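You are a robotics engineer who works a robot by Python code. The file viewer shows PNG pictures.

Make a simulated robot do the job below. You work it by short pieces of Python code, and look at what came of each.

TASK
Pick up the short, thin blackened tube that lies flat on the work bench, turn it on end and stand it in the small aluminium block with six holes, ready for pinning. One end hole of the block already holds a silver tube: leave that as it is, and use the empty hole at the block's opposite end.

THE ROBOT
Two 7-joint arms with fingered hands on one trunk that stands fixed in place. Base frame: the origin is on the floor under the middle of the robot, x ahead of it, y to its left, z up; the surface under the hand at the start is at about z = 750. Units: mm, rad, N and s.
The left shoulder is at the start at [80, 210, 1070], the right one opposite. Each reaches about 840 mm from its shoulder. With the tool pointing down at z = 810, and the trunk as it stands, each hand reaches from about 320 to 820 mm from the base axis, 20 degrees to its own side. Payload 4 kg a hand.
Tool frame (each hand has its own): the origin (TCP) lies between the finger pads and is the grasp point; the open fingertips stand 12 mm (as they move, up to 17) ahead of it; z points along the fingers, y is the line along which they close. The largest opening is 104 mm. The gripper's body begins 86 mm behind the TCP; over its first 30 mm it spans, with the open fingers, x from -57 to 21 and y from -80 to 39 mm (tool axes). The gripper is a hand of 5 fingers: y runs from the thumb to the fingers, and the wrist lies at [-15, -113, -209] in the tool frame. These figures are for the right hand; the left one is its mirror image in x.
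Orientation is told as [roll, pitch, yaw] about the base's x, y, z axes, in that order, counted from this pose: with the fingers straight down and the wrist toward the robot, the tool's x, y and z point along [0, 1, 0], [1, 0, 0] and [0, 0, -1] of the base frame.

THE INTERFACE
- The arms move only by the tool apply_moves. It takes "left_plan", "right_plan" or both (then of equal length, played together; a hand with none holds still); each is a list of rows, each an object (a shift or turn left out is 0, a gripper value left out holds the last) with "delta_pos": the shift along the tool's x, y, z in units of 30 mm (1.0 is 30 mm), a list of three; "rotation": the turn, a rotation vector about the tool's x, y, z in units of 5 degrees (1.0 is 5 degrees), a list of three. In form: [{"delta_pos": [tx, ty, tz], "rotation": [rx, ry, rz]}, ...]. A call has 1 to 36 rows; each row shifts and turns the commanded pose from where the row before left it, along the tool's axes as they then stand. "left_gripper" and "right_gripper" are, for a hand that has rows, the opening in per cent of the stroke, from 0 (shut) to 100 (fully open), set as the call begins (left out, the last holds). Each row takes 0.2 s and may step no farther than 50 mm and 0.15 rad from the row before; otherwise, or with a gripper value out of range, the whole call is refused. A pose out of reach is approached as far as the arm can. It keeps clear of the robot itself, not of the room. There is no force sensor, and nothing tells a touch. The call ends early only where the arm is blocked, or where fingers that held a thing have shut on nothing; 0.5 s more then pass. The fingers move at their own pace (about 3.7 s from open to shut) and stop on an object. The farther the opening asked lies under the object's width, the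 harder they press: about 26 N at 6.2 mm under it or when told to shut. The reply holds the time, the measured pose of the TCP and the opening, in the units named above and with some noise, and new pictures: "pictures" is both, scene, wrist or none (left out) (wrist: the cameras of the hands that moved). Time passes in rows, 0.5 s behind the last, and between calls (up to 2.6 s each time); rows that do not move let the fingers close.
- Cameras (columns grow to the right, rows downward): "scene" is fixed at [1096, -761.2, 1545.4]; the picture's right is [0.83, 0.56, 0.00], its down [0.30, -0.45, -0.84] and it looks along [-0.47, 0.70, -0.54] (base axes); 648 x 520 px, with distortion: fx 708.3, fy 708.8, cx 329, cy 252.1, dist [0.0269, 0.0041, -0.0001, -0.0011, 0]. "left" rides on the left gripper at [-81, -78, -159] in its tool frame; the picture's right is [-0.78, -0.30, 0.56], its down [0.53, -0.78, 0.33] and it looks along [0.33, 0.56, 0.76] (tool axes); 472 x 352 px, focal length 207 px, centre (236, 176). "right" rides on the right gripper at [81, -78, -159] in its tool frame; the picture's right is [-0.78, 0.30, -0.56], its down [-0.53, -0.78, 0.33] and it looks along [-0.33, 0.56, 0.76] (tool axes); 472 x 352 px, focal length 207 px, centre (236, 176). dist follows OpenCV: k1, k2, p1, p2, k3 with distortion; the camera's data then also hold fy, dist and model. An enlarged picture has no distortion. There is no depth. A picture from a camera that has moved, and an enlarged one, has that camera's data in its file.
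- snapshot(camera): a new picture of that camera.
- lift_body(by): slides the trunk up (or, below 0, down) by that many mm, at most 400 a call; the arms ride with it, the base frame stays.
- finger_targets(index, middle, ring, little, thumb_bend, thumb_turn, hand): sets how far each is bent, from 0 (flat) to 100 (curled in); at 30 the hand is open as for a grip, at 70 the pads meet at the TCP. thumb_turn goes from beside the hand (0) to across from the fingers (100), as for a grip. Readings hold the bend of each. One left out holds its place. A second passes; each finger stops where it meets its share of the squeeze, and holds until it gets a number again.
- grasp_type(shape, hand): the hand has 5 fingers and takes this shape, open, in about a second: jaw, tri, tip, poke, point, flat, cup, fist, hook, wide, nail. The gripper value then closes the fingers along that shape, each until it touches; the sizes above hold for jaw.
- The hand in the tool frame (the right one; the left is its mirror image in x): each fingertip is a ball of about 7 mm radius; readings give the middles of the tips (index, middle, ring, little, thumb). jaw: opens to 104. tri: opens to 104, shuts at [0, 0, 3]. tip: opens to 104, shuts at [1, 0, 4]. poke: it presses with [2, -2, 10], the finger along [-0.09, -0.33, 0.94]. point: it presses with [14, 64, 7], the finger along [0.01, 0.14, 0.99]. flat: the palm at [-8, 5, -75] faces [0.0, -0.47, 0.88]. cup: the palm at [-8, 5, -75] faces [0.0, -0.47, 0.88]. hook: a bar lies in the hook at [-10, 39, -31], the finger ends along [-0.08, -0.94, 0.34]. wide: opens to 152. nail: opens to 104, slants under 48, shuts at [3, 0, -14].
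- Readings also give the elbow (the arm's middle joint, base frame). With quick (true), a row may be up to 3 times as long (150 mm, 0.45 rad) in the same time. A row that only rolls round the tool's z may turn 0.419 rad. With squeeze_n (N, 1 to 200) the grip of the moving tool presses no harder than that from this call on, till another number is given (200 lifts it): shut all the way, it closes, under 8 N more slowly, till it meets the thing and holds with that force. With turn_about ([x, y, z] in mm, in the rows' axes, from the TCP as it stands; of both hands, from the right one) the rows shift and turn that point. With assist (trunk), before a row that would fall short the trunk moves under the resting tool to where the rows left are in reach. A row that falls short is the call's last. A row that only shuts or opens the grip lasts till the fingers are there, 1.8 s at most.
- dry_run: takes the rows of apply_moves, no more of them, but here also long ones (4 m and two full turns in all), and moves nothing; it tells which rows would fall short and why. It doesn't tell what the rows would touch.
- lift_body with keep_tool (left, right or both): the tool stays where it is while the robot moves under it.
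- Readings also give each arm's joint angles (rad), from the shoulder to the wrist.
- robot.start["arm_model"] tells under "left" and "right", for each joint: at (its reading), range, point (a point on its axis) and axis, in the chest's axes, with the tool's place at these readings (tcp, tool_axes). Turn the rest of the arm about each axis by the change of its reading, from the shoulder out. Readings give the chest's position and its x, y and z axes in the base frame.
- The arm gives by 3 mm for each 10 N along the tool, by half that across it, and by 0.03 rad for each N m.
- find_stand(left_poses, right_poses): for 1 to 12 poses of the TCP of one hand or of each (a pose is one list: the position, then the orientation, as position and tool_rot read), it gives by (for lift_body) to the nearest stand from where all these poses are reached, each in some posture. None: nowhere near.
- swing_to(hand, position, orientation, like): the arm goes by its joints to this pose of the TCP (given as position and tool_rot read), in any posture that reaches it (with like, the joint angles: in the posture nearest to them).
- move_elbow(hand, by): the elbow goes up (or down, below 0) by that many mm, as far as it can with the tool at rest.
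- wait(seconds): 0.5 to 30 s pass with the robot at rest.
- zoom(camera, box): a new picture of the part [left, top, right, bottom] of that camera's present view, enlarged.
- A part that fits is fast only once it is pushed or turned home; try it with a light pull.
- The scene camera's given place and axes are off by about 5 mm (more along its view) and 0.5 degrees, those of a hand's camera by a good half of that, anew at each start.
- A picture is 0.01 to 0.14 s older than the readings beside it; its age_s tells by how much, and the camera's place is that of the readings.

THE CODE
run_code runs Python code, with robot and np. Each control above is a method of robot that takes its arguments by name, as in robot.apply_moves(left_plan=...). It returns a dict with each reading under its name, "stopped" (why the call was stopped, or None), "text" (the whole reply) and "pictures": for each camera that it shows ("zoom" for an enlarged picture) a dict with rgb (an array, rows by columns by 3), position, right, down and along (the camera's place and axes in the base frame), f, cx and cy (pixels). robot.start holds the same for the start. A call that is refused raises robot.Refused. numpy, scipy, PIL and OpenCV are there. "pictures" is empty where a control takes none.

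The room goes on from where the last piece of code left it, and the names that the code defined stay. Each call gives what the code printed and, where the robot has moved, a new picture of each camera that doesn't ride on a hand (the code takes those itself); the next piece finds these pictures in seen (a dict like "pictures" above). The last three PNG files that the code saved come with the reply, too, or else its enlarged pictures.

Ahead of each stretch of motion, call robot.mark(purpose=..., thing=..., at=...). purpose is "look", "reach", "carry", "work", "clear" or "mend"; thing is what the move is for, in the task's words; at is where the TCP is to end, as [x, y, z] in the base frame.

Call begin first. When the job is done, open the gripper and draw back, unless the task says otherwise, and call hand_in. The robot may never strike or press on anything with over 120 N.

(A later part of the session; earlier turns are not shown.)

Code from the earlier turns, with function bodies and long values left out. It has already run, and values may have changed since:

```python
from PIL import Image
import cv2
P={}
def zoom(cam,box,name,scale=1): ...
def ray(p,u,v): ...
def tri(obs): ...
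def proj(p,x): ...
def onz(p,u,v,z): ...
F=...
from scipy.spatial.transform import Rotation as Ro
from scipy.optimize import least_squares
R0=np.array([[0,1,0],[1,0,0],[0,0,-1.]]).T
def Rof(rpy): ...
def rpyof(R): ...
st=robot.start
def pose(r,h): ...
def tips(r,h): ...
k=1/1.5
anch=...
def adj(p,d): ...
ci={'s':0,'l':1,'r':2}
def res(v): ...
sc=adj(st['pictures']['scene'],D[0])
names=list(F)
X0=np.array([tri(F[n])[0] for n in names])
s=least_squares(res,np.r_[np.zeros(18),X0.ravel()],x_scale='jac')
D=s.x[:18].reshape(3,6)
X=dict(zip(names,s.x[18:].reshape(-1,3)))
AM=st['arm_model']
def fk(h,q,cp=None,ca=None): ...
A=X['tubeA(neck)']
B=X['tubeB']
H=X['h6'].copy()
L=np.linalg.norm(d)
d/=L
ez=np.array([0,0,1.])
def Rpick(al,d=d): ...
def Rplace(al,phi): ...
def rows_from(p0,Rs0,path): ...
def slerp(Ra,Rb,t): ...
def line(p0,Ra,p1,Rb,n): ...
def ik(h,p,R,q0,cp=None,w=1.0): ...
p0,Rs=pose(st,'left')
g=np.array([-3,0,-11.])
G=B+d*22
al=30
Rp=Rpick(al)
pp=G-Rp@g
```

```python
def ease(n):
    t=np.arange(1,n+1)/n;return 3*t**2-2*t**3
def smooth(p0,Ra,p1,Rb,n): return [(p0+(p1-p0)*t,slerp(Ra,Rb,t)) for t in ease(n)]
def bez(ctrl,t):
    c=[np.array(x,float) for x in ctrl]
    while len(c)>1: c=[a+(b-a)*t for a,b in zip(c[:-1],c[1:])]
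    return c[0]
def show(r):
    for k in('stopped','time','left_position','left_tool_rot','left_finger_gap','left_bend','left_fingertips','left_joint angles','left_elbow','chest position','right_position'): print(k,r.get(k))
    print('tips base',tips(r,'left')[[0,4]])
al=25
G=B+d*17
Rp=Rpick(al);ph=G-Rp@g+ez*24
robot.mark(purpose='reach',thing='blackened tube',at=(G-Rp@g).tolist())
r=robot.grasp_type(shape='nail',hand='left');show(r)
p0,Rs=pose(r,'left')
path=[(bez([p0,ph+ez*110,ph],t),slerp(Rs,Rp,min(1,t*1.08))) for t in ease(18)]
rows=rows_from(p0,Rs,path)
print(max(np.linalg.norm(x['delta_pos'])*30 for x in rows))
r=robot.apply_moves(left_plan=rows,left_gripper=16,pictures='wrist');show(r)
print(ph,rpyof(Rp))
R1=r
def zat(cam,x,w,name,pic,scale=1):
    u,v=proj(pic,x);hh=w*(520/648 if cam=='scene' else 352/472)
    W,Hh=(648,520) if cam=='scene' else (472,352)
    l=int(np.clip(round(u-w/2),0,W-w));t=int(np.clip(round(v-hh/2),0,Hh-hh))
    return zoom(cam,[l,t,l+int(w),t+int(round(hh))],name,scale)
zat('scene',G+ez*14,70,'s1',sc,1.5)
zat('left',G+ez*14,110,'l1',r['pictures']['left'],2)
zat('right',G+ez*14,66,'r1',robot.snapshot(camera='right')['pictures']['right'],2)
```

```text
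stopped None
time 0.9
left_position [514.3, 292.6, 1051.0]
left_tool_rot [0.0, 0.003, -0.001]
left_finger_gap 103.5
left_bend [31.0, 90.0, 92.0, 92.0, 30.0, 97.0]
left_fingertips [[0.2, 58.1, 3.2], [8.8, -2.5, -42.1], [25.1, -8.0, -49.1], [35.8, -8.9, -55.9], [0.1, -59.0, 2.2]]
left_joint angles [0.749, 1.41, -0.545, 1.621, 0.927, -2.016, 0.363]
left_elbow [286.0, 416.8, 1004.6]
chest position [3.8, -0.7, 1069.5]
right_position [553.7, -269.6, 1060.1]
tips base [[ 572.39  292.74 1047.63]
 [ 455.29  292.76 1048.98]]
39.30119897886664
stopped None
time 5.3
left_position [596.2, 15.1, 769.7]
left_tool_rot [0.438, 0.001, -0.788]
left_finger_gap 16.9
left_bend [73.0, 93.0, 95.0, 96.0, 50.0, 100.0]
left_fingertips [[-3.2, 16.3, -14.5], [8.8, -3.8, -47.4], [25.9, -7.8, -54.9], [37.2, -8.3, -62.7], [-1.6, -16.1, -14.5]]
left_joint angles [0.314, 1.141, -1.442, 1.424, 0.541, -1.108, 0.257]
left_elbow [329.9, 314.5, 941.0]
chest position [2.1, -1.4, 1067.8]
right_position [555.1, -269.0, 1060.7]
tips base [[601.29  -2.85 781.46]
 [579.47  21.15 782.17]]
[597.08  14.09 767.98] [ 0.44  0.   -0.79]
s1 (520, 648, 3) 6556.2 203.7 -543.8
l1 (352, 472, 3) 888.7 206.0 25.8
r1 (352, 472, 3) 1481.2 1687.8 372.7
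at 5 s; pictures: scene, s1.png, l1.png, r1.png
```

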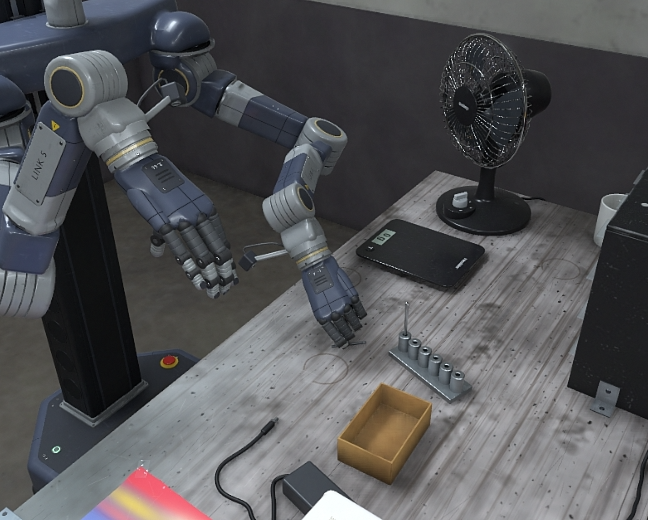

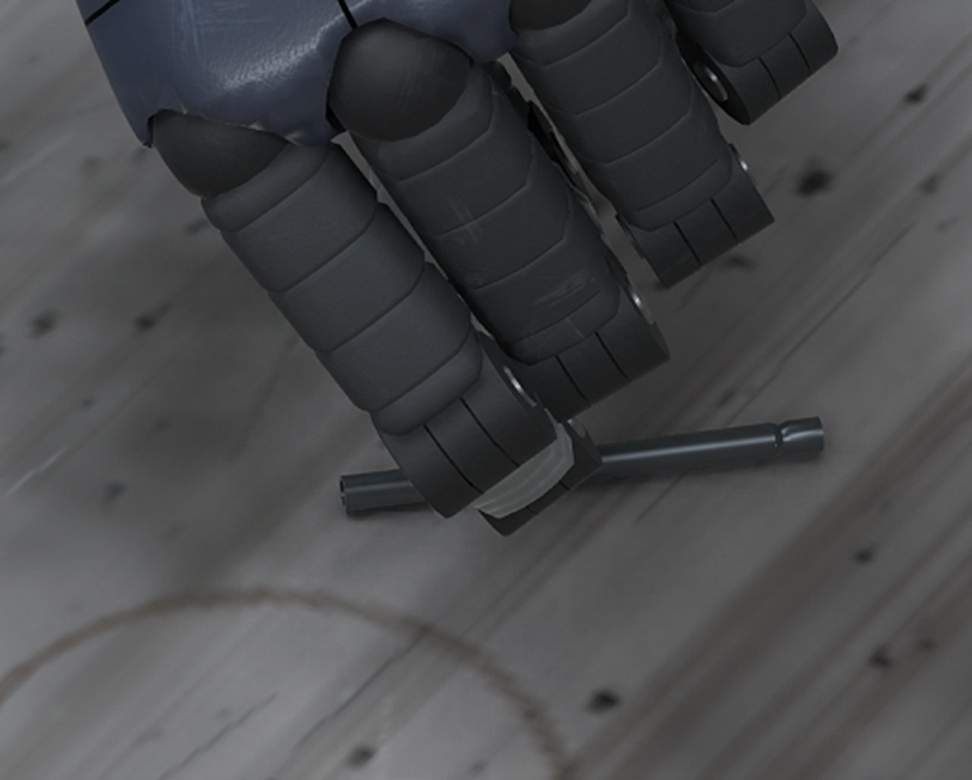

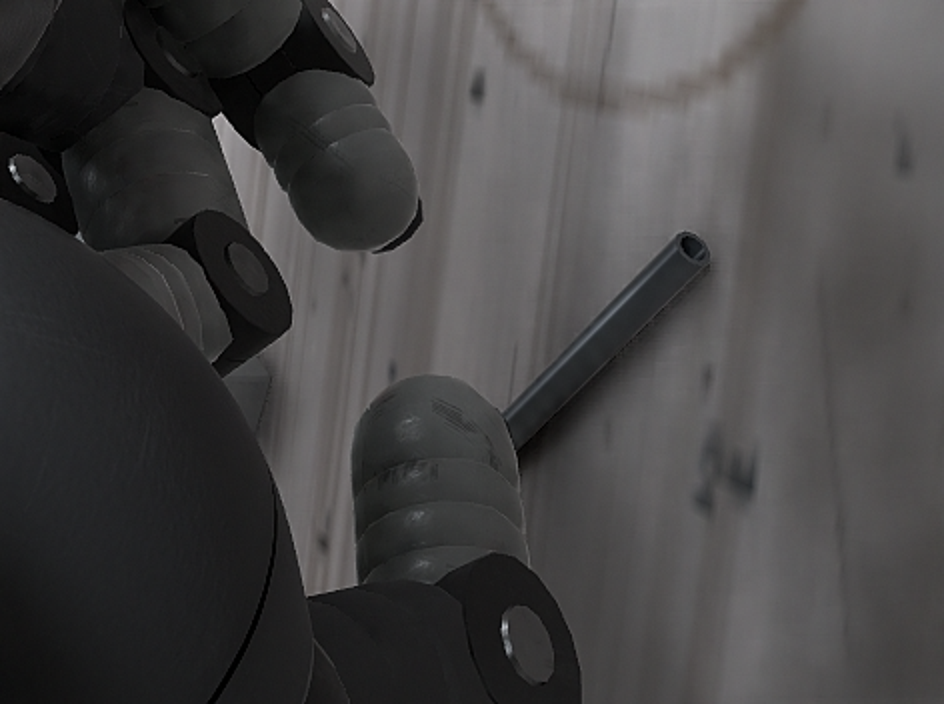

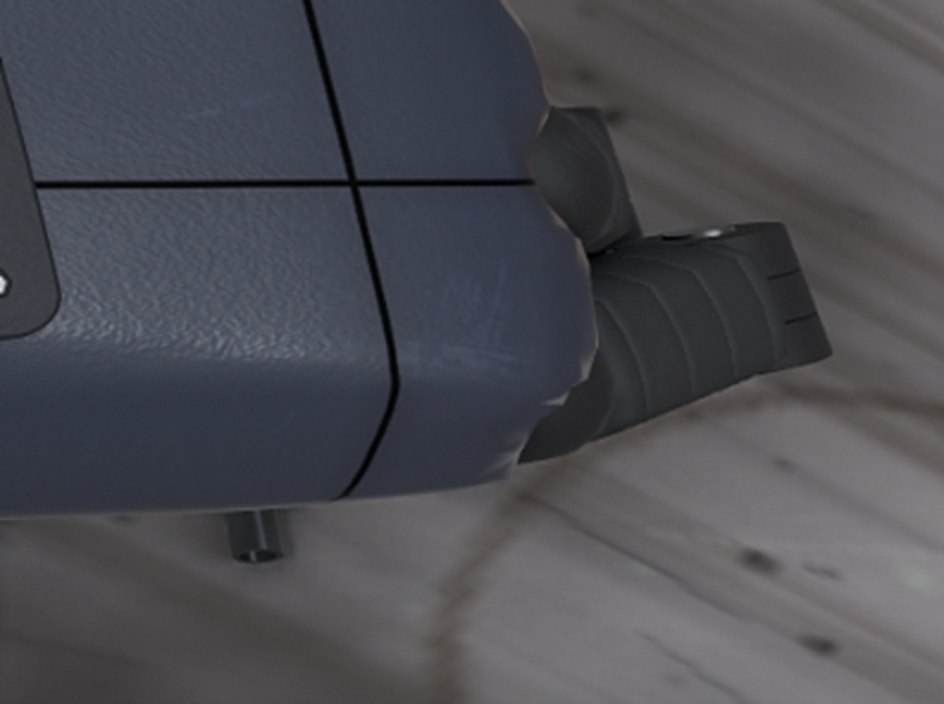

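```python
p=P['l1'];T=tips(R1,'left')
print('raw',proj(p,T[0])*2,proj(p,T[4])*2,proj(p,B)*2,proj(p,B+d*40)*2)
# carry start correction in the tool frame
pS,RS=pose(st,'left')
Dl=np.r_[RS.T@D[1,:3],RS.T@D[1,3:]]
def adjl(p,R,Dl): return adj(p,np.r_[R@Dl[:3],R@Dl[3:]])
pa=adjl(p,pose(R1,'left')[1],Dl)
print('adj',proj(pa,T[0])*2,proj(pa,T[4])*2,proj(pa,B)*2,proj(pa,B+d*40)*2)
for q in(p,pa):
    b=onz(q,693/2,249/2,752.7);m=onz(q,512/2,432/2,752.7);print(b,m,np.degrees(np.arctan2(*(m-b)[[1,0]])), onz(q,477/2,89/2,750.5))
print(B,X['spot'],p['position'])
zat('left',(T[0]+T[4])/2,66,'l2',R1['pictures']['left'],2)
im=P['l2']['rgb'].astype(float);im=(255*(im/255)**0.55).astype(np.uint8)
im=cv2.resize(im,None,fx=2,fy=2,interpolation=cv2.INTER_CUBIC)
for q,c in((P['l2'],(255,0,0)),(adjl(P['l2'],pose(R1,'left')[1],Dl),(0,255,0))):
    for t,rad in((T[0],7),(T[4],8)):
        uv=proj(q,t)*2;cv2.circle(im,tuple(int(x) for x in uv),int(2*rad*q['f']/((t-q['position'])@q['along'])),c,1)
Image.fromarray(im).save('l2.png')
Image.fromarray(R1['pictures']['left']['rgb']).resize((944,704)).save('lfull.png')
```

```text
raw [319.85 223.52] [397.19 513.08] [660.04 265.48] [472.73 451.  ]
adj [326.65 222.2 ] [404.36 511.3 ] [667.   263.61] [480.16 449.89]
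[575.16  -5.77 752.7 ] [601.12  20.77 752.7 ] 45.63678469137802 [619.34 -16.93 750.5 ]
[576.14  -5.37 752.7 ] [602.46  21.3  752.7 ] 45.381365980497115 [620.75 -16.63 750.5 ]
[579.8   -3.08 752.68] [625.35 -14.49 750.51] [441.2 -30.9 877.5]
l2 (352, 472, 3) 1481.2 278.9 -77.9
at 5 s; pictures: l2.png, lfull.png
```

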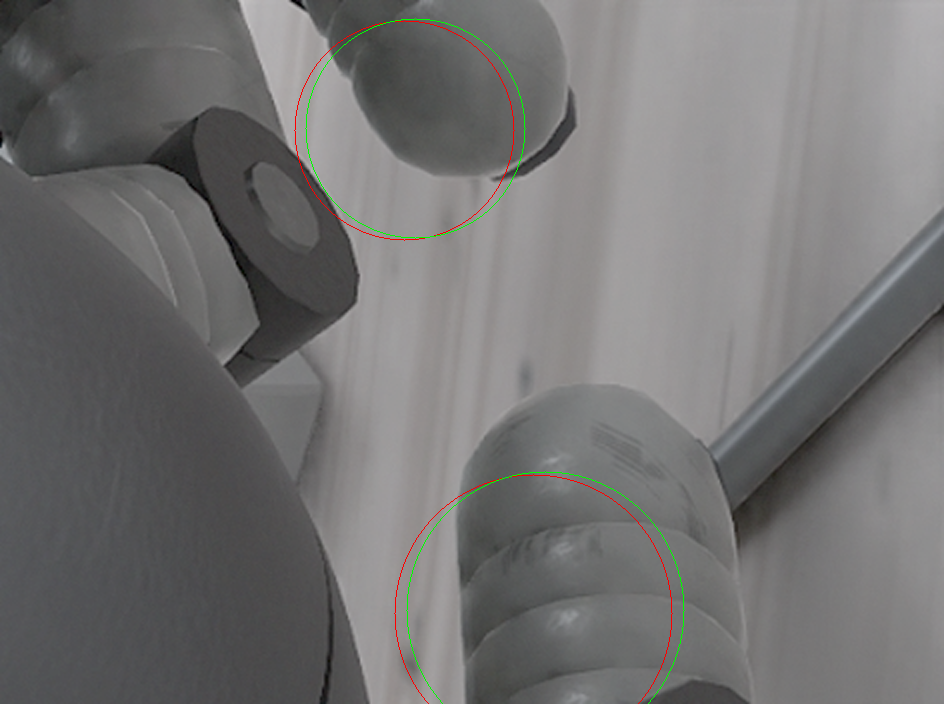

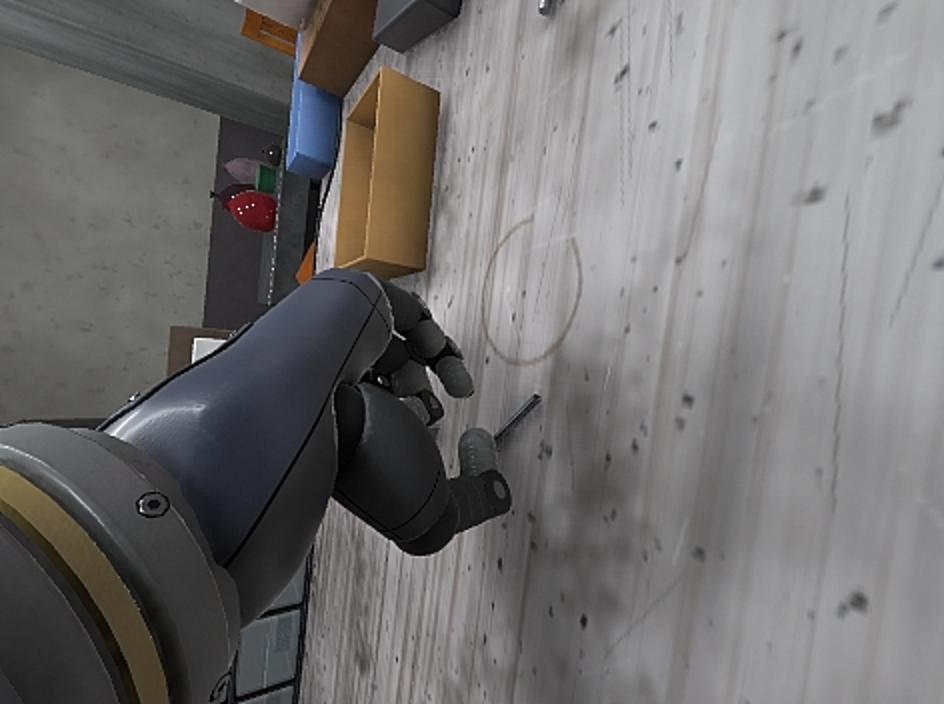

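```python
def gam(name,scale=2,gm=0.6,pts=None):
    im=(255*(P[name]['rgb']/255.)**gm).astype(np.uint8)
    im=cv2.resize(im,None,fx=scale,fy=scale,interpolation=cv2.INTER_CUBIC)
    for (u,v,rad,c) in (pts or []):
        cv2.circle(im,(int(round(u*scale*8)),int(round(v*scale*8))),int(rad*scale*8),c,1,cv2.LINE_AA,3)
    Image.fromarray(im).save(name+'.png')
zoom('left',[120,25,280,145],'l3',2)
gam('l_fing',2,pts=[(221,233,43,(255,0,0)),(290,188,40,(255,0,0)),(146,273,39,(255,0,0))])
gam('l2',2,pts=[(230,34,54,(255,0,0)),(297,258,66,(255,0,0))])
for i in range(5): print(proj(P['l_fing'],tips(st,'left')[i]),proj(P['l_thumb'],tips(st,'left')[i]))
for n in('l1','l2','l3'): print([P[n][k].round(4).tolist() for k in('position','right','down','along')])
```

```text
l3 (352, 472, 3) 607.5 341.6 442.9
[283.81 201.22] [  49.11 -473.48]
[215.69 247.44] [ -19.01 -427.26]
[138.63 290.79] [ -96.07 -383.91]
[ 10.62 305.63] [-224.08 -369.07]
[486.52 884.71] [251.82 210.01]
[[441.2, -30.9, 877.5], [-0.5397, -0.1198, -0.8333], [-0.1051, 0.9917, -0.0745], [0.8353, 0.0473, -0.5478]]
[[441.2, -30.9, 877.5], [-0.5397, -0.1198, -0.8333], [-0.1051, 0.9917, -0.0745], [0.8353, 0.0473, -0.5478]]
[[441.2, -30.9, 877.5], [-0.5397, -0.1198, -0.8333], [-0.1051, 0.9917, -0.0745], [0.8353, 0.0473, -0.5478]]
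at 5 s; pictures: l3.png, l_fing.png, l2.png
```

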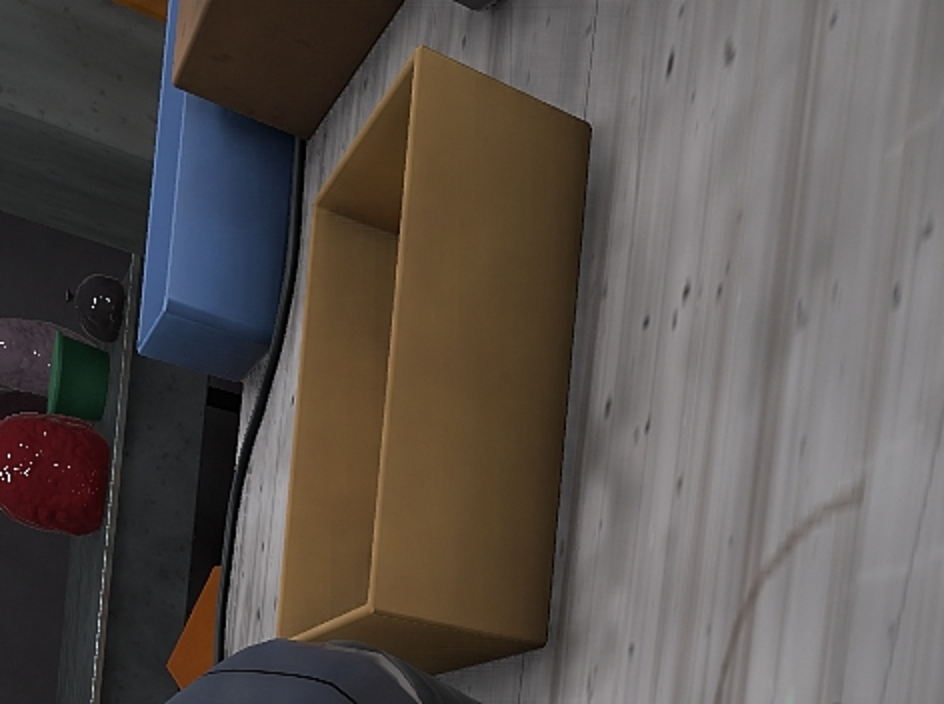

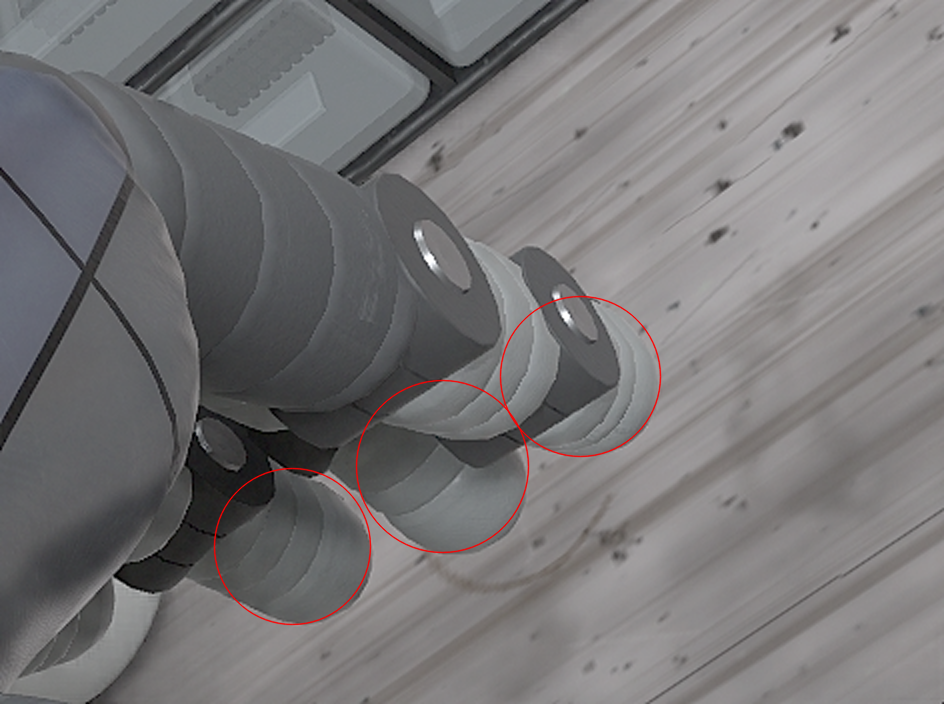

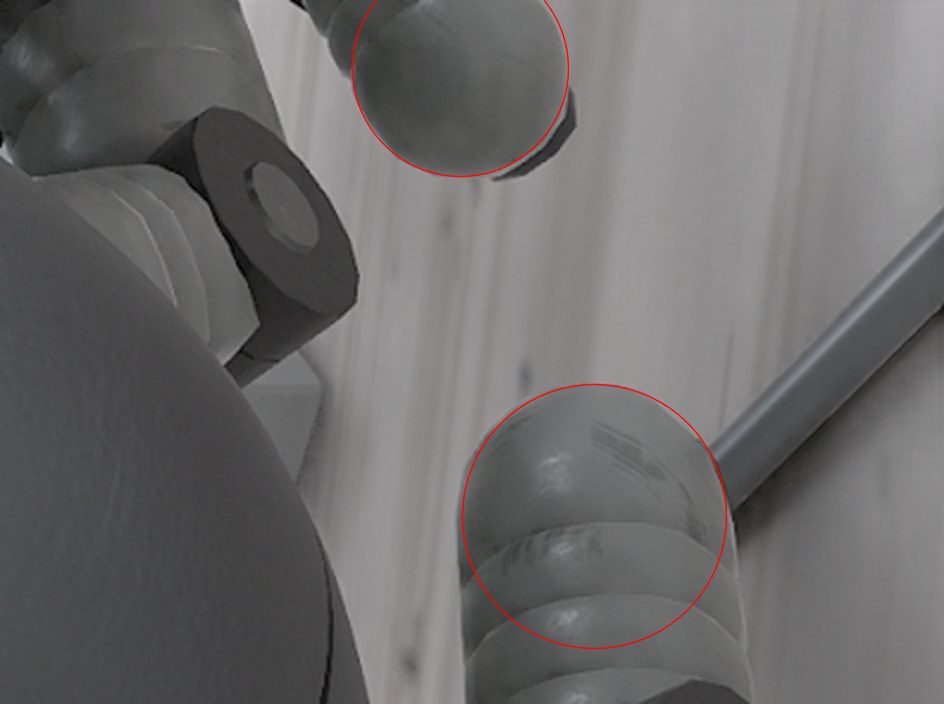

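```python
F['tubeB'].append(('l1',693/2,249/2));F['spot'].append(('l1',477/2,89/2))
F['boxNR'].append(('l3',421/2,47/2));F['boxNL'].append(('l3',372/2,611/2));F['boxFR'].append(('l3',315/2,204/2));F['boxNRb'].append(('l3',590/2,124/2))
F['spotB']=[('s_tube',191,192),('l_tube',296,259),('l1',704/2,484/2)]
F['spotC']=[('s_tube',152,243),('l_tube',343,225),('l1',707/2,378/2)]
F['spotD']=[('s_box',115*k,343*k),('r_box',237*k,498*k),('l3',646/2,323/2)]
F['spotE']=[('s_box',53*k,318*k),('l3',686/2,290/2)]
VIEW={}  # picture -> (camera, view id, tool R)
for n in P:
    if n[0]=='s': VIEW[n]=(0,None,np.eye(3))
    elif n[:2]=='l_': VIEW[n]=(1,0,RS)
    elif n[:2]=='r_': VIEW[n]=(2,None,np.eye(3))
for n in('l1','l2','l3'): VIEW[n]=(1,1,pose(R1,'left')[1])
T0=tips(st,'left')
anchl=[('l_fing',290,188,T0[0],.8),('l_fing',221,233,T0[1],.8),('l_fing',146,273,T0[2],.8),('l2',230,34,T[0],1.5),('l2',297,258,T[4],1.5)]
def cam(n,D,V):
    c,vi,R=VIEW[n];dd=np.r_[R@D[c,:3],R@D[c,3:]]
    if vi is not None: dd=dd+V[vi]
    return adj(P[n],dd)
def BA(nv,verbose=True):
    names=list(F);X0=np.array([tri(F[n])[0] for n in names])
    def res(v,pr=False):
        D=v[:18].reshape(3,6);V=v[18:18+6*nv].reshape(nv,6);X=v[18+6*nv:].reshape(-1,3);r=[]
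        C={n:cam(n,D,V) for n in VIEW}
        for n,x in zip(names,X):
            rr=[]
            for im,u,w in F[n]:
                p=C[im];rr+=list((proj(p,x)-[u,w])*((x-p['position'])@p['along'])/p['f'])
            if pr: print(n,x,np.array(rr))
            r+=list(np.array(rr)/0.3)
        for im,u,w,x,sg in [a+(1.2,) for a in anch]+anchl:
            p=C[im];e=(proj(p,x)-[u,w])*((x-p['position'])@p['along'])/p['f'];r+=list(e/sg)
            if pr: print(im,e)
        r+=list(D[0,:3]/5)+list(D[0,3:]/0.007)
        for i in(1,2): r+=list(D[i,:3]/2.5)+list(D[i,3:]/0.004)
        for x in V: r+=list(x[:3]/0.4)+list(x[3:]/0.0015)
        return np.array(r)
    s=least_squares(res,np.r_[np.zeros(18+6*nv),X0.ravel()],x_scale='jac')
    s=least_squares(res,s.x,x_scale='jac',loss='soft_l1',f_scale=2)
    D=s.x[:18].reshape(3,6);V=s.x[18:18+6*nv].reshape(nv,6)
    if verbose: res(s.x,True);print(D[:,:3],np.degrees(D[:,3:]),V[:,:3],np.degrees(V[:,3:]),s.cost)
    return D,V,dict(zip(names,s.x[18+6*nv:].reshape(-1,3)))
D,V,X=BA(2)
```

```text
tubeA(neck) [622.32  40.87 750.13] [-0.14 -0.1  -0.13  0.03  0.11  0.03]
tubeB [579.48  -1.77 750.08] [-0.15 -0.16 -0.22  0.08  0.02 -0.    0.04 -0.29]
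h6 [801.97  17.63 788.79] [ 0.04 -0.02  0.24  0.27  0.16 -0.28]
h5 [779.01  25.29 788.23] [ 0.01 -0.01 -0.08 -0.1  -0.06  0.13]
h4 [756.02  32.82 788.26] [-0.05 -0.01 -0.22 -0.2  -0.1   0.24]
h3 [733.22  40.54 788.09] [-0.08 -0.03 -0.3  -0.23 -0.08  0.31]
h2 [710.45  48.31 787.9 ] [ 0.05 -0.05  0.01  0.06]
silvertop [687.42  55.77 854.  ] [-0.13  0.21  0.17  0.15  0.05 -0.5 ]
cornerA [669.38  35.84 757.68] [ 0.41  0.04  0.22 -0.07 -0.17  0.11]
cornerB [805.46  -9.11 757.76] [ 0.07 -0.1  -0.01  0.02  0.06  0.1 ]
cornerC [821.07  37.05 758.73] [-0.01  0.   -0.01 -0.  ]
spot [625.32 -13.19 748.05] [-0.06 -0.03  0.06  0.1   0.06 -0.24  0.07 -0.04]
boxNL [716.21 -68.74 792.54] [-0.07 -0.14  0.03  0.   -0.21  0.05  0.08 -0.29]
boxFL [798.85 -64.21 792.84] [ 0.05  0.02  0.01 -0.09  0.11  0.06]
boxNR [ 722.95 -196.93  792.93] [ 0.03  0.09 -0.09  0.1  -0.14  0.01]
boxFR [ 806.01 -192.15  792.93] [-0.06 -0.07  0.01 -0.44  0.34 -0.2 ]
boxNRb [ 723.4  -197.55  749.2 ] [ 0.14  0.06 -0.05  0.45 -0.27  0.08]
spot3 [775.86 -12.71 748.82] [-0.07  0.06 -0.02 -0.09]
spotB [575.67  23.94 747.88] [-0.19  0.4   0.09 -0.29 -0.13  1.09]
spotC [577.34  11.99 747.78] [0.26 0.04 0.2  0.03 0.   0.09]
spotD [ 683.51 -138.13  748.23] [ 0.04 -0.08  0.06 -0.02  0.09 -0.02]
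spotE [ 667.31 -140.25  748.45] [-0.11  0.05 -0.08  0.08]
s_rh [-0.07  0.19]
s_lh [ 1.   -0.67]
s_lh [ 0.41 -0.85]
s_rh [0.21 0.02]
s_rh [-0.27 -0.62]
l_fing [ 0.43 -0.4 ]
l_fing [ 0.71 -0.13]
l_fing [0.44 0.53]
l2 [-1.75  0.7 ]
l2 [-1.87  2.02]
[[ 0.65 -5.55  3.  ]
 [ 1.14 -3.42  0.04]
 [-0.37  2.43  3.3 ]] [[-0.24 -0.25  0.46]
 [-0.27  0.38 -0.05]
 [-0.03  0.04  0.06]] [[ 0.14 -0.19 -0.28]
 [-0.09  0.22  0.36]] [[ 0.   -0.03  0.07]
 [ 0.05 -0.01 -0.06]] 32.266380674206175
at 5 s; pictures: none, as the robot has not moved
```

```python
last=R1
def move(dp,n=3,grip=None,Rn=None,about=None,**kw):
    global last
    p0,Ra=pose(last,'left');Rb=Ra if Rn is None else Rn
    ab=np.zeros(3) if about is None else np.array(about)
    path=[]
    for t in ease(n):
        R=slerp(Ra,Rb,t);path.append((p0+Ra@ab+np.array(dp)*t-R@ab,R))
    if grip is not None: kw['left_gripper']=grip
    last=robot.apply_moves(left_plan=rows_from(p0,Ra,path),pictures='wrist',**kw)
    print('aim',path[-1][0]);show(last);return last
R2=move([0,0,-24.5],5)
T=tips(R2,'left');M=(T[0]+T[4])/2
zat('left',M-ez*4,80,'l4',R2['pictures']['left']);gam('l4')
zat('scene',M,70,'s4',sc,1.5)
```

```text
aim [596.2  15.1 745.2]
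stopped None
time 6.5
left_position [596.0, 13.9, 747.9]
left_tool_rot [0.44, 0.001, -0.788]
left_finger_gap 17.0
left_bend [73.0, 93.0, 95.0, 96.0, 50.0, 100.0]
left_fingertips [[-3.2, 16.3, -14.5], [8.8, -3.8, -47.4], [25.9, -7.8, -54.9], [37.2, -8.3, -62.7], [-1.6, -16.1, -14.5]]
left_joint angles [0.318, 1.094, -1.464, 1.401, 0.496, -1.068, 0.267]
left_elbow [327.2, 311.4, 928.9]
chest position [2.1, -1.5, 1067.8]
right_position [555.1, -269.0, 1060.7]
tips base [[601.07  -4.06 759.64]
 [579.25  19.93 760.35]]
l4 (352, 472, 3) 1215.1 247.7 -23.5
s4 (520, 648, 3) 6556.2 222.0 -571.3
at 7 s; pictures: scene, l4.png, s4.png
```

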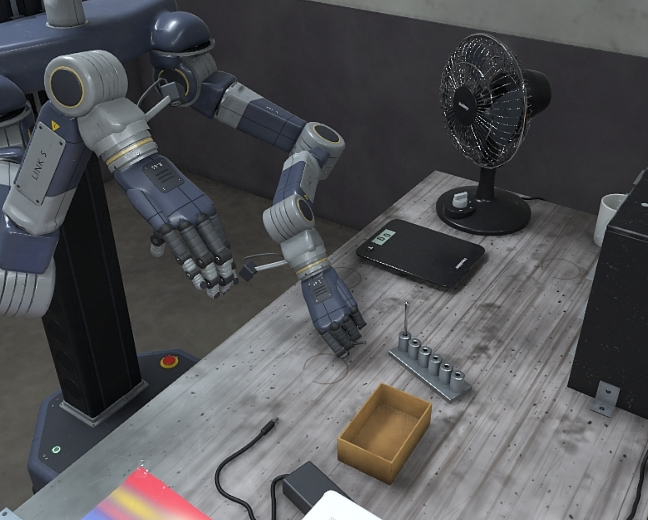

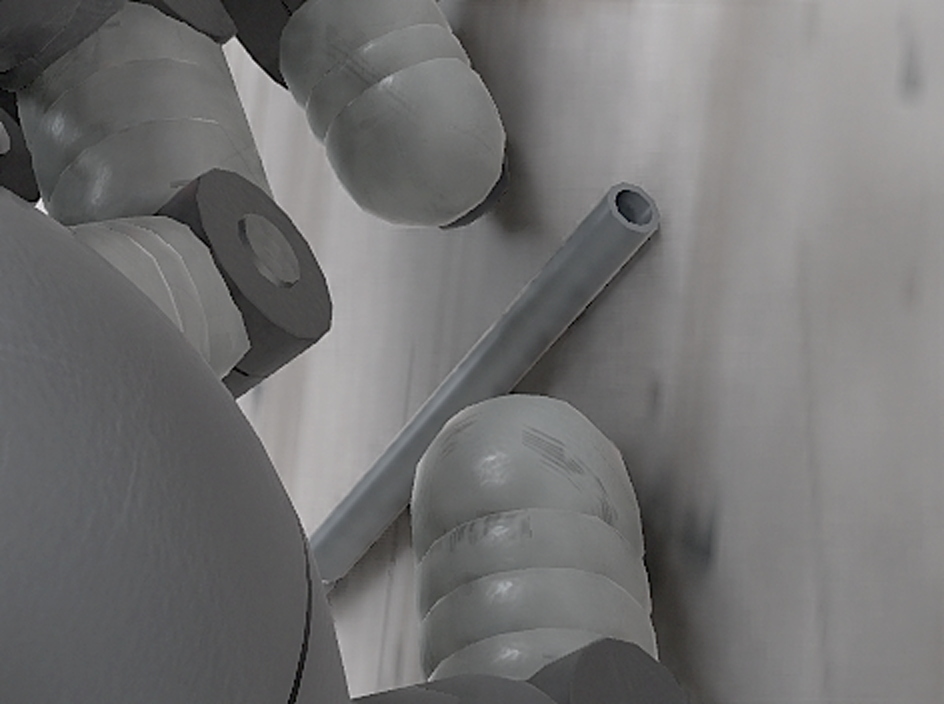

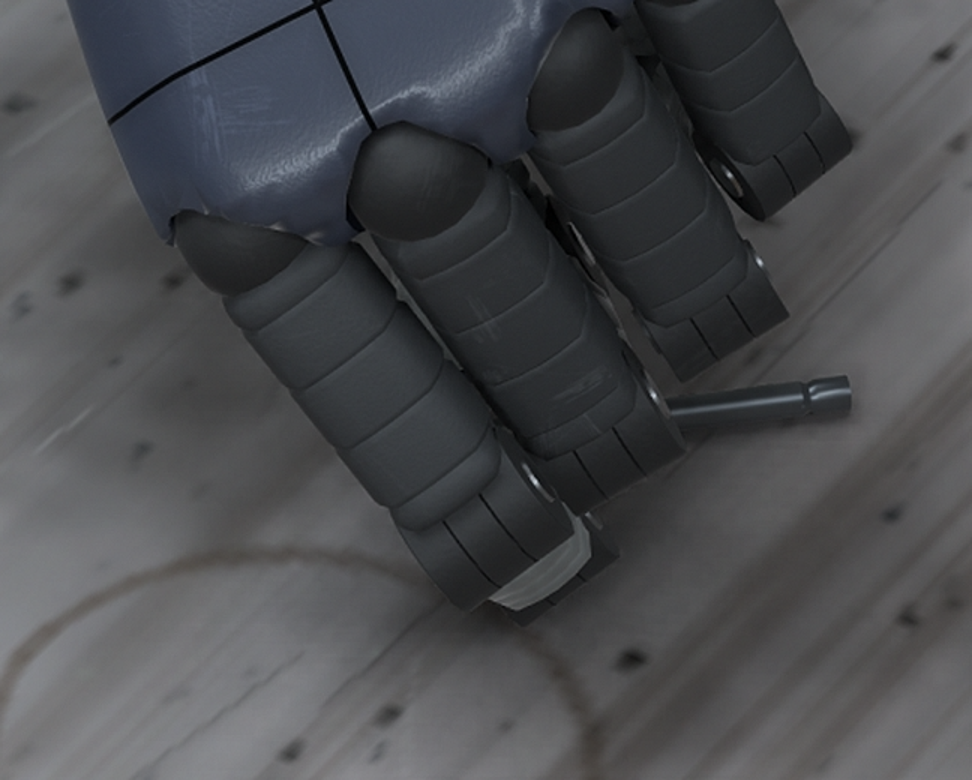

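```python
def remap(src,dst):
    a,b=P[src],P[dst];s=b['f']/a['f']
    Mx=np.array([[s,0,b['cx']-s*a['cx']],[0,s,b['cy']-s*a['cy']]])
    return cv2.warpAffine(a['rgb'],Mx,(b['rgb'].shape[1],b['rgb'].shape[0]),flags=cv2.INTER_CUBIC)
a=remap('l2','l4').mean(2);b=P['l4']['rgb'].mean(2)
im=np.dstack([a,b,b]);im=(255*(im/255)**0.6).astype(np.uint8)
Image.fromarray(im).resize((944,704),Image.BICUBIC).save('ov.png')
VIEW['l4']=(1,2,pose(R2,'left')[1])
F['tubeB'].append(('l4',633/2,207/2));F['spotC'].append(('l4',655/2,398/2))
D,V,X=BA(3)
zat('left',T[0]-ez*6,40,'l5',R2['pictures']['left']);gam('l5',2,0.5)
print(R2['text'])
```

```text
tubeA(neck) [622.36  40.87 750.45] [-0.15 -0.1  -0.14  0.03  0.11  0.03]
tubeB [579.55  -1.73 750.42] [-0.14 -0.2  -0.23  0.07  0.   -0.04 -0.04 -0.26  0.14 -0.08]
h6 [801.91  17.64 789.12] [ 0.04 -0.02  0.25  0.26  0.16 -0.27]
h5 [778.96  25.29 788.55] [ 0.01 -0.01 -0.09 -0.1  -0.07  0.13]
h4 [755.99  32.82 788.58] [-0.05 -0.01 -0.22 -0.2  -0.1   0.24]
h3 [733.2   40.54 788.4 ] [-0.08 -0.03 -0.31 -0.24 -0.09  0.32]
h2 [710.44  48.3  788.21] [ 0.05 -0.05  0.01  0.07]
silvertop [687.4   55.77 854.25] [-0.12  0.21  0.16  0.14  0.04 -0.47]
cornerA [669.4   35.84 758.  ] [ 0.41  0.04  0.22 -0.07 -0.17  0.11]
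cornerB [805.41  -9.1  758.11] [ 0.07 -0.1  -0.01  0.03  0.06  0.1 ]
cornerC [821.01  37.04 759.08] [-0.01  0.   -0.01 -0.  ]
spot [625.37 -13.16 748.34] [-0.07 -0.02  0.06  0.12  0.07 -0.23  0.05 -0.03]
boxNL [716.2  -68.69 792.82] [-0.06 -0.14  0.03  0.01 -0.21  0.06  0.07 -0.29]
boxFL [798.8  -64.16 793.16] [ 0.06  0.01  0.01 -0.09  0.12  0.07]
boxNR [ 722.94 -196.82  793.2 ] [ 0.03  0.09 -0.08  0.1  -0.14  0.01]
boxFR [ 805.95 -192.05  793.25] [-0.06 -0.08  0.02 -0.44  0.35 -0.2 ]
boxNRb [ 723.41 -197.43  749.5 ] [ 0.14  0.05 -0.05  0.44 -0.27  0.08]
spot3 [775.82 -12.69 749.17] [-0.08  0.07 -0.02 -0.09]
spotB [575.74  23.95 748.16] [-0.19  0.42  0.09 -0.27 -0.14  1.11]
spotC [577.43  11.98 748.07] [ 0.25  0.06  0.22  0.01 -0.04  0.07  0.03  0.07]
spotD [ 683.53 -138.03  748.52] [ 0.04 -0.08  0.06 -0.02  0.09 -0.02]
spotE [ 667.34 -140.15  748.73] [-0.11  0.05 -0.08  0.08]
s_rh [-0.17  0.23]
s_lh [ 1.05 -0.59]
s_lh [ 0.49 -0.74]
s_rh [0.15 0.09]
s_rh [-0.33 -0.53]
l_fing [ 0.34 -0.36]
l_fing [ 0.62 -0.08]
l_fing [0.34 0.58]
l2 [-1.53  0.7 ]
l2 [-1.66  2.03]
[[ 0.24 -5.31  2.72]
 [ 1.03 -3.45  0.21]
 [-0.34  2.57  3.37]] [[-0.23 -0.26  0.46]
 [-0.29  0.36 -0.05]
 [-0.03  0.03  0.06]] [[ 0.15 -0.15 -0.23]
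 [ 0.06  0.28  0.62]
 [-0.17 -0.07 -0.23]] [[ 0.   -0.04  0.08]
 [ 0.06 -0.05 -0.05]
 [-0.01  0.04 -0.  ]] 33.307739095174114
l5 (352, 472, 3) 2430.2 294.7 -35.2
time: 6.5
left_position: [596.0, 13.9, 747.9]
left_tool_rot: [0.44, 0.001, -0.788]
left_finger_gap: 17.0
left_shape: nail
left_bend: [73.0, 93.0, 95.0, 96.0, 50.0, 100.0]
left_fingertips: [[-3.2, 16.3, -14.5], [8.8, -3.8, -47.4], [25.9, -7.8, -54.9], [37.2, -8.3, -62.7], [-1.6, -16.1, -14.5]]
left_joint angles: [0.318, 1.094, -1.464, 1.401, 0.496, -1.068, 0.267]
left_elbow: [327.2, 311.4, 928.9]
right_position: [555.1, -269.0, 1060.7]
right_tool_rot: [0.004, 0.002, 0.0]
right_finger_gap: 103.8
right_shape: jaw
right_bend: [30.0, 30.0, 30.0, 30.0, 30.0, 97.0]
right_fingertips: [[5.9, 58.2, 2.2], [-10.5, 58.9, 3.4], [-27.8, 59.3, 0.2], [-42.9, 57.2, -19.0], [-0.8, -58.5, 1.9]]
right_joint angles: [0.559, 1.426, -0.469, 1.473, 0.74, -2.018, 0.295]
right_elbow: [327.7, -372.6, 1011.1]
left joints allow a turn about the tool's z of: [1.745, -2.269]
trunk travel left (down, up): [-445.0, 395.0]
chest position: [2.1, -1.5, 1067.8]
chest axes: [[1.0, 0.0, -0.0032], [0.0, 1.0, 0.0006], [0.0032, -0.0006, 1.0]]
at 7 s; pictures: ov.png, l5.png
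```

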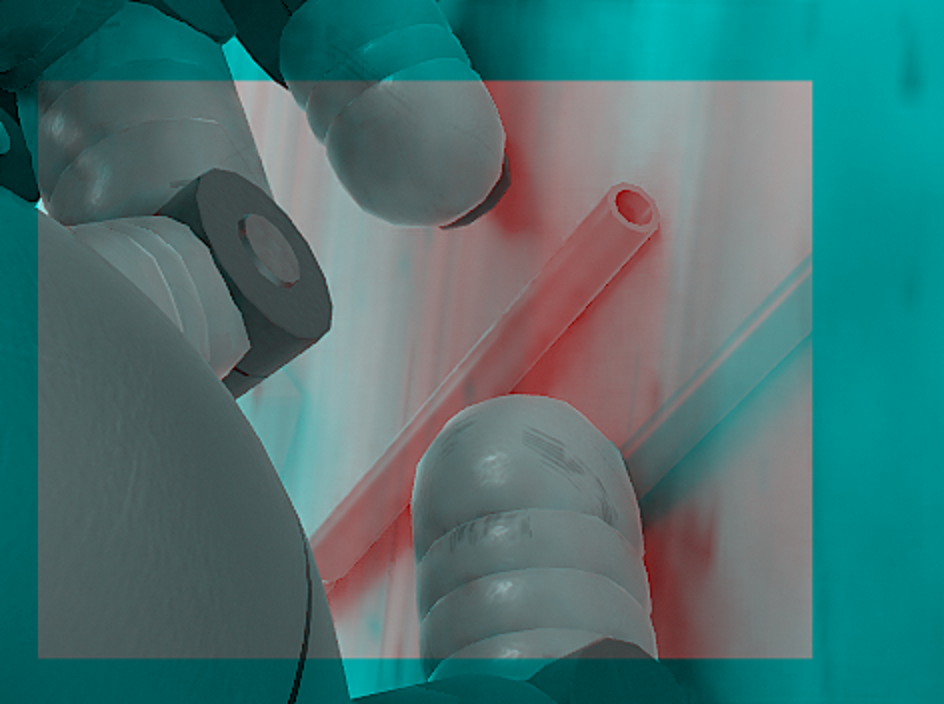

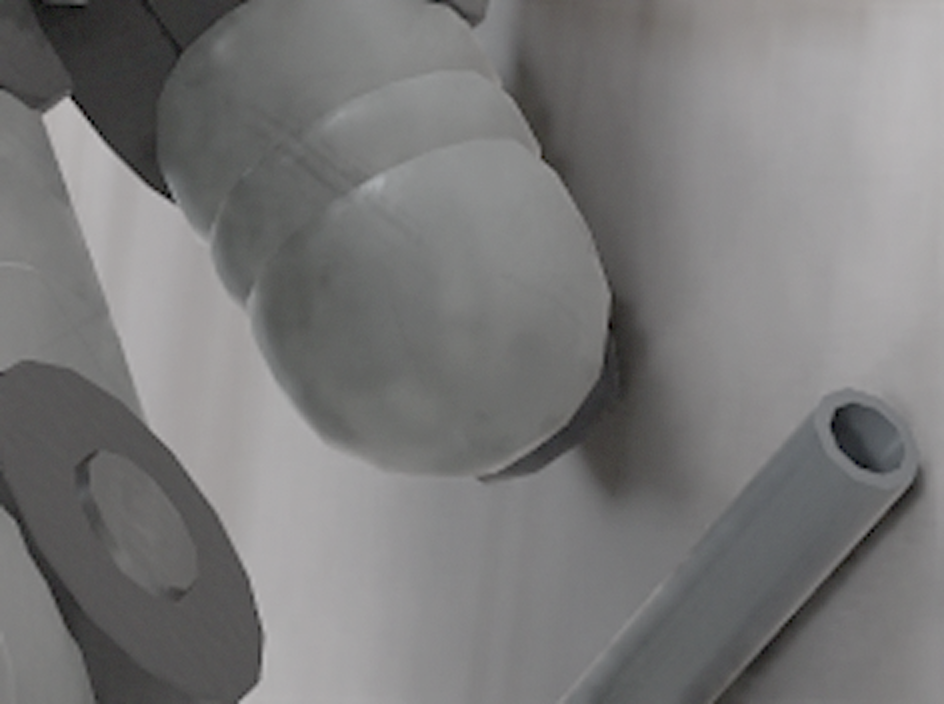

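```python
print(P['l4']['position'],P['l5']['position'],R2['pictures']['left']['position'])
R3=move([-0.3,0.6,-3.3],2)
T=tips(R3,'left');M=(T[0]+T[4])/2
zat('left',M-ez*4,80,'l6',R3['pictures']['left']);gam('l6')
def overlay(n1,n2):
    a=remap(n1,n2).mean(2);b=P[n2]['rgb'].mean(2)
    im=np.dstack([a,b,b]);im=(255*(im/255)**0.6).astype(np.uint8)
    Image.fromarray(im).resize((im.shape[1]*2,im.shape[0]*2),Image.BICUBIC).save('ov.png')
overlay('l4','l6');print(P['l6']['position'])
```

```text
[441.  -29.7 855.5] [441.  -29.7 855.5] [441.  -29.7 855.5]
aim [595.7  14.5 744.6]
stopped None
time 7.4
left_position [594.8, 13.6, 745.8]
left_tool_rot [0.439, -0.004, -0.787]
left_finger_gap 17.4
left_bend [73.0, 93.0, 95.0, 96.0, 50.0, 100.0]
left_fingertips [[-2.6, 15.2, -14.8], [8.8, -3.8, -47.4], [25.9, -7.8, -54.9], [37.2, -8.3, -62.7], [-1.6, -16.1, -14.5]]
left_joint angles [0.318, 1.089, -1.463, 1.398, 0.489, -1.061, 0.267]
left_elbow [325.3, 311.8, 928.7]
chest position [2.6, 1.2, 1069.0]
right_position [554.7, -268.8, 1060.9]
tips base [[599.37  -3.23 758.15]
 [578.01  19.66 758.18]]
l6 (352, 472, 3) 1215.1 230.1 -23.5
[440.8 -29.7 855. ]
at 7 s; pictures: scene, l6.png, ov.png
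```

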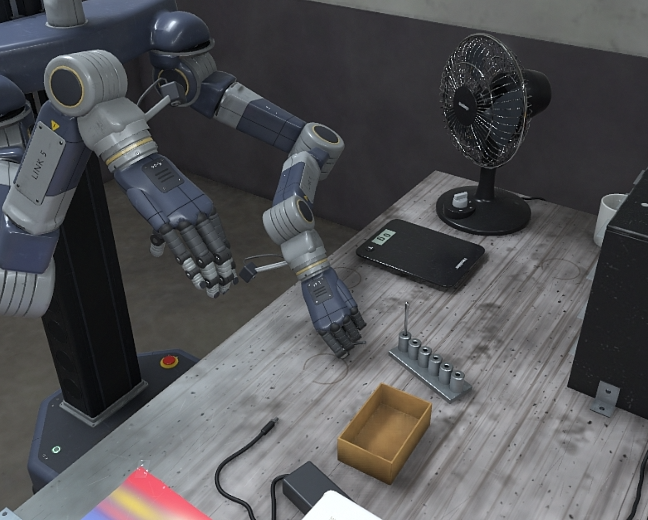

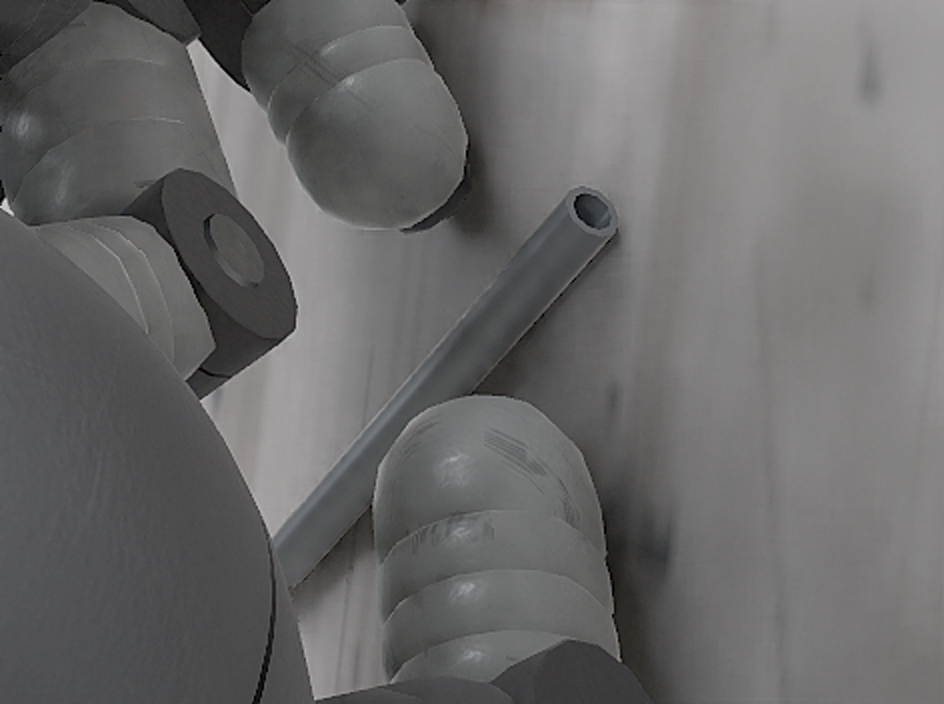

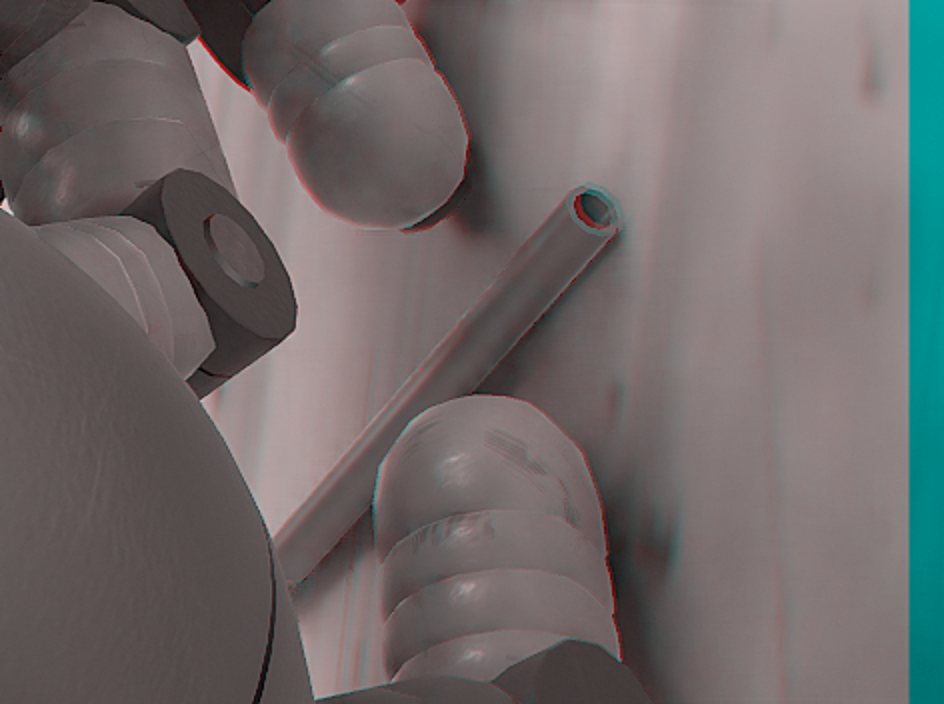

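```python
p0,Ra=pose(last,'left')
rows=rows_from(p0,Ra,[(p0+ez*1.3,Ra)]*7)
last=R4=robot.apply_moves(left_plan=rows,left_gripper=0,squeeze_n=5,pictures='wrist');show(last)
T=tips(last,'left');M=(T[0]+T[4])/2
zat('left',M-ez*4,70,'l7',last['pictures']['left']);gam('l7')
zat('scene',M,70,'s7',sc,1.5)
```

```text
stopped None
time 9.3
left_position [596.8, 13.9, 746.7]
left_tool_rot [0.438, -0.003, -0.787]
left_finger_gap 1.7
left_bend [76.0, 97.0, 99.0, 100.0, 50.0, 100.0]
left_fingertips [[-3.9, 5.0, -14.9], [7.6, -4.2, -53.5], [25.2, -7.4, -61.0], [35.4, -7.1, -66.8], [-2.2, -9.5, -16.3]]
left_joint angles [0.314, 1.093, -1.461, 1.395, 0.492, -1.061, 0.265]
left_elbow [325.5, 310.9, 927.5]
chest position [2.9, 1.0, 1068.9]
right_position [554.9, -269.1, 1060.8]
tips base [[593.33   3.43 758.55]
 [583.76  14.37 760.5 ]]
l7 (352, 472, 3) 1396.6 249.5 -66.7
s7 (520, 648, 3) 6556.2 222.0 -562.1
at 9 s; pictures: scene, l7.png, s7.png
```

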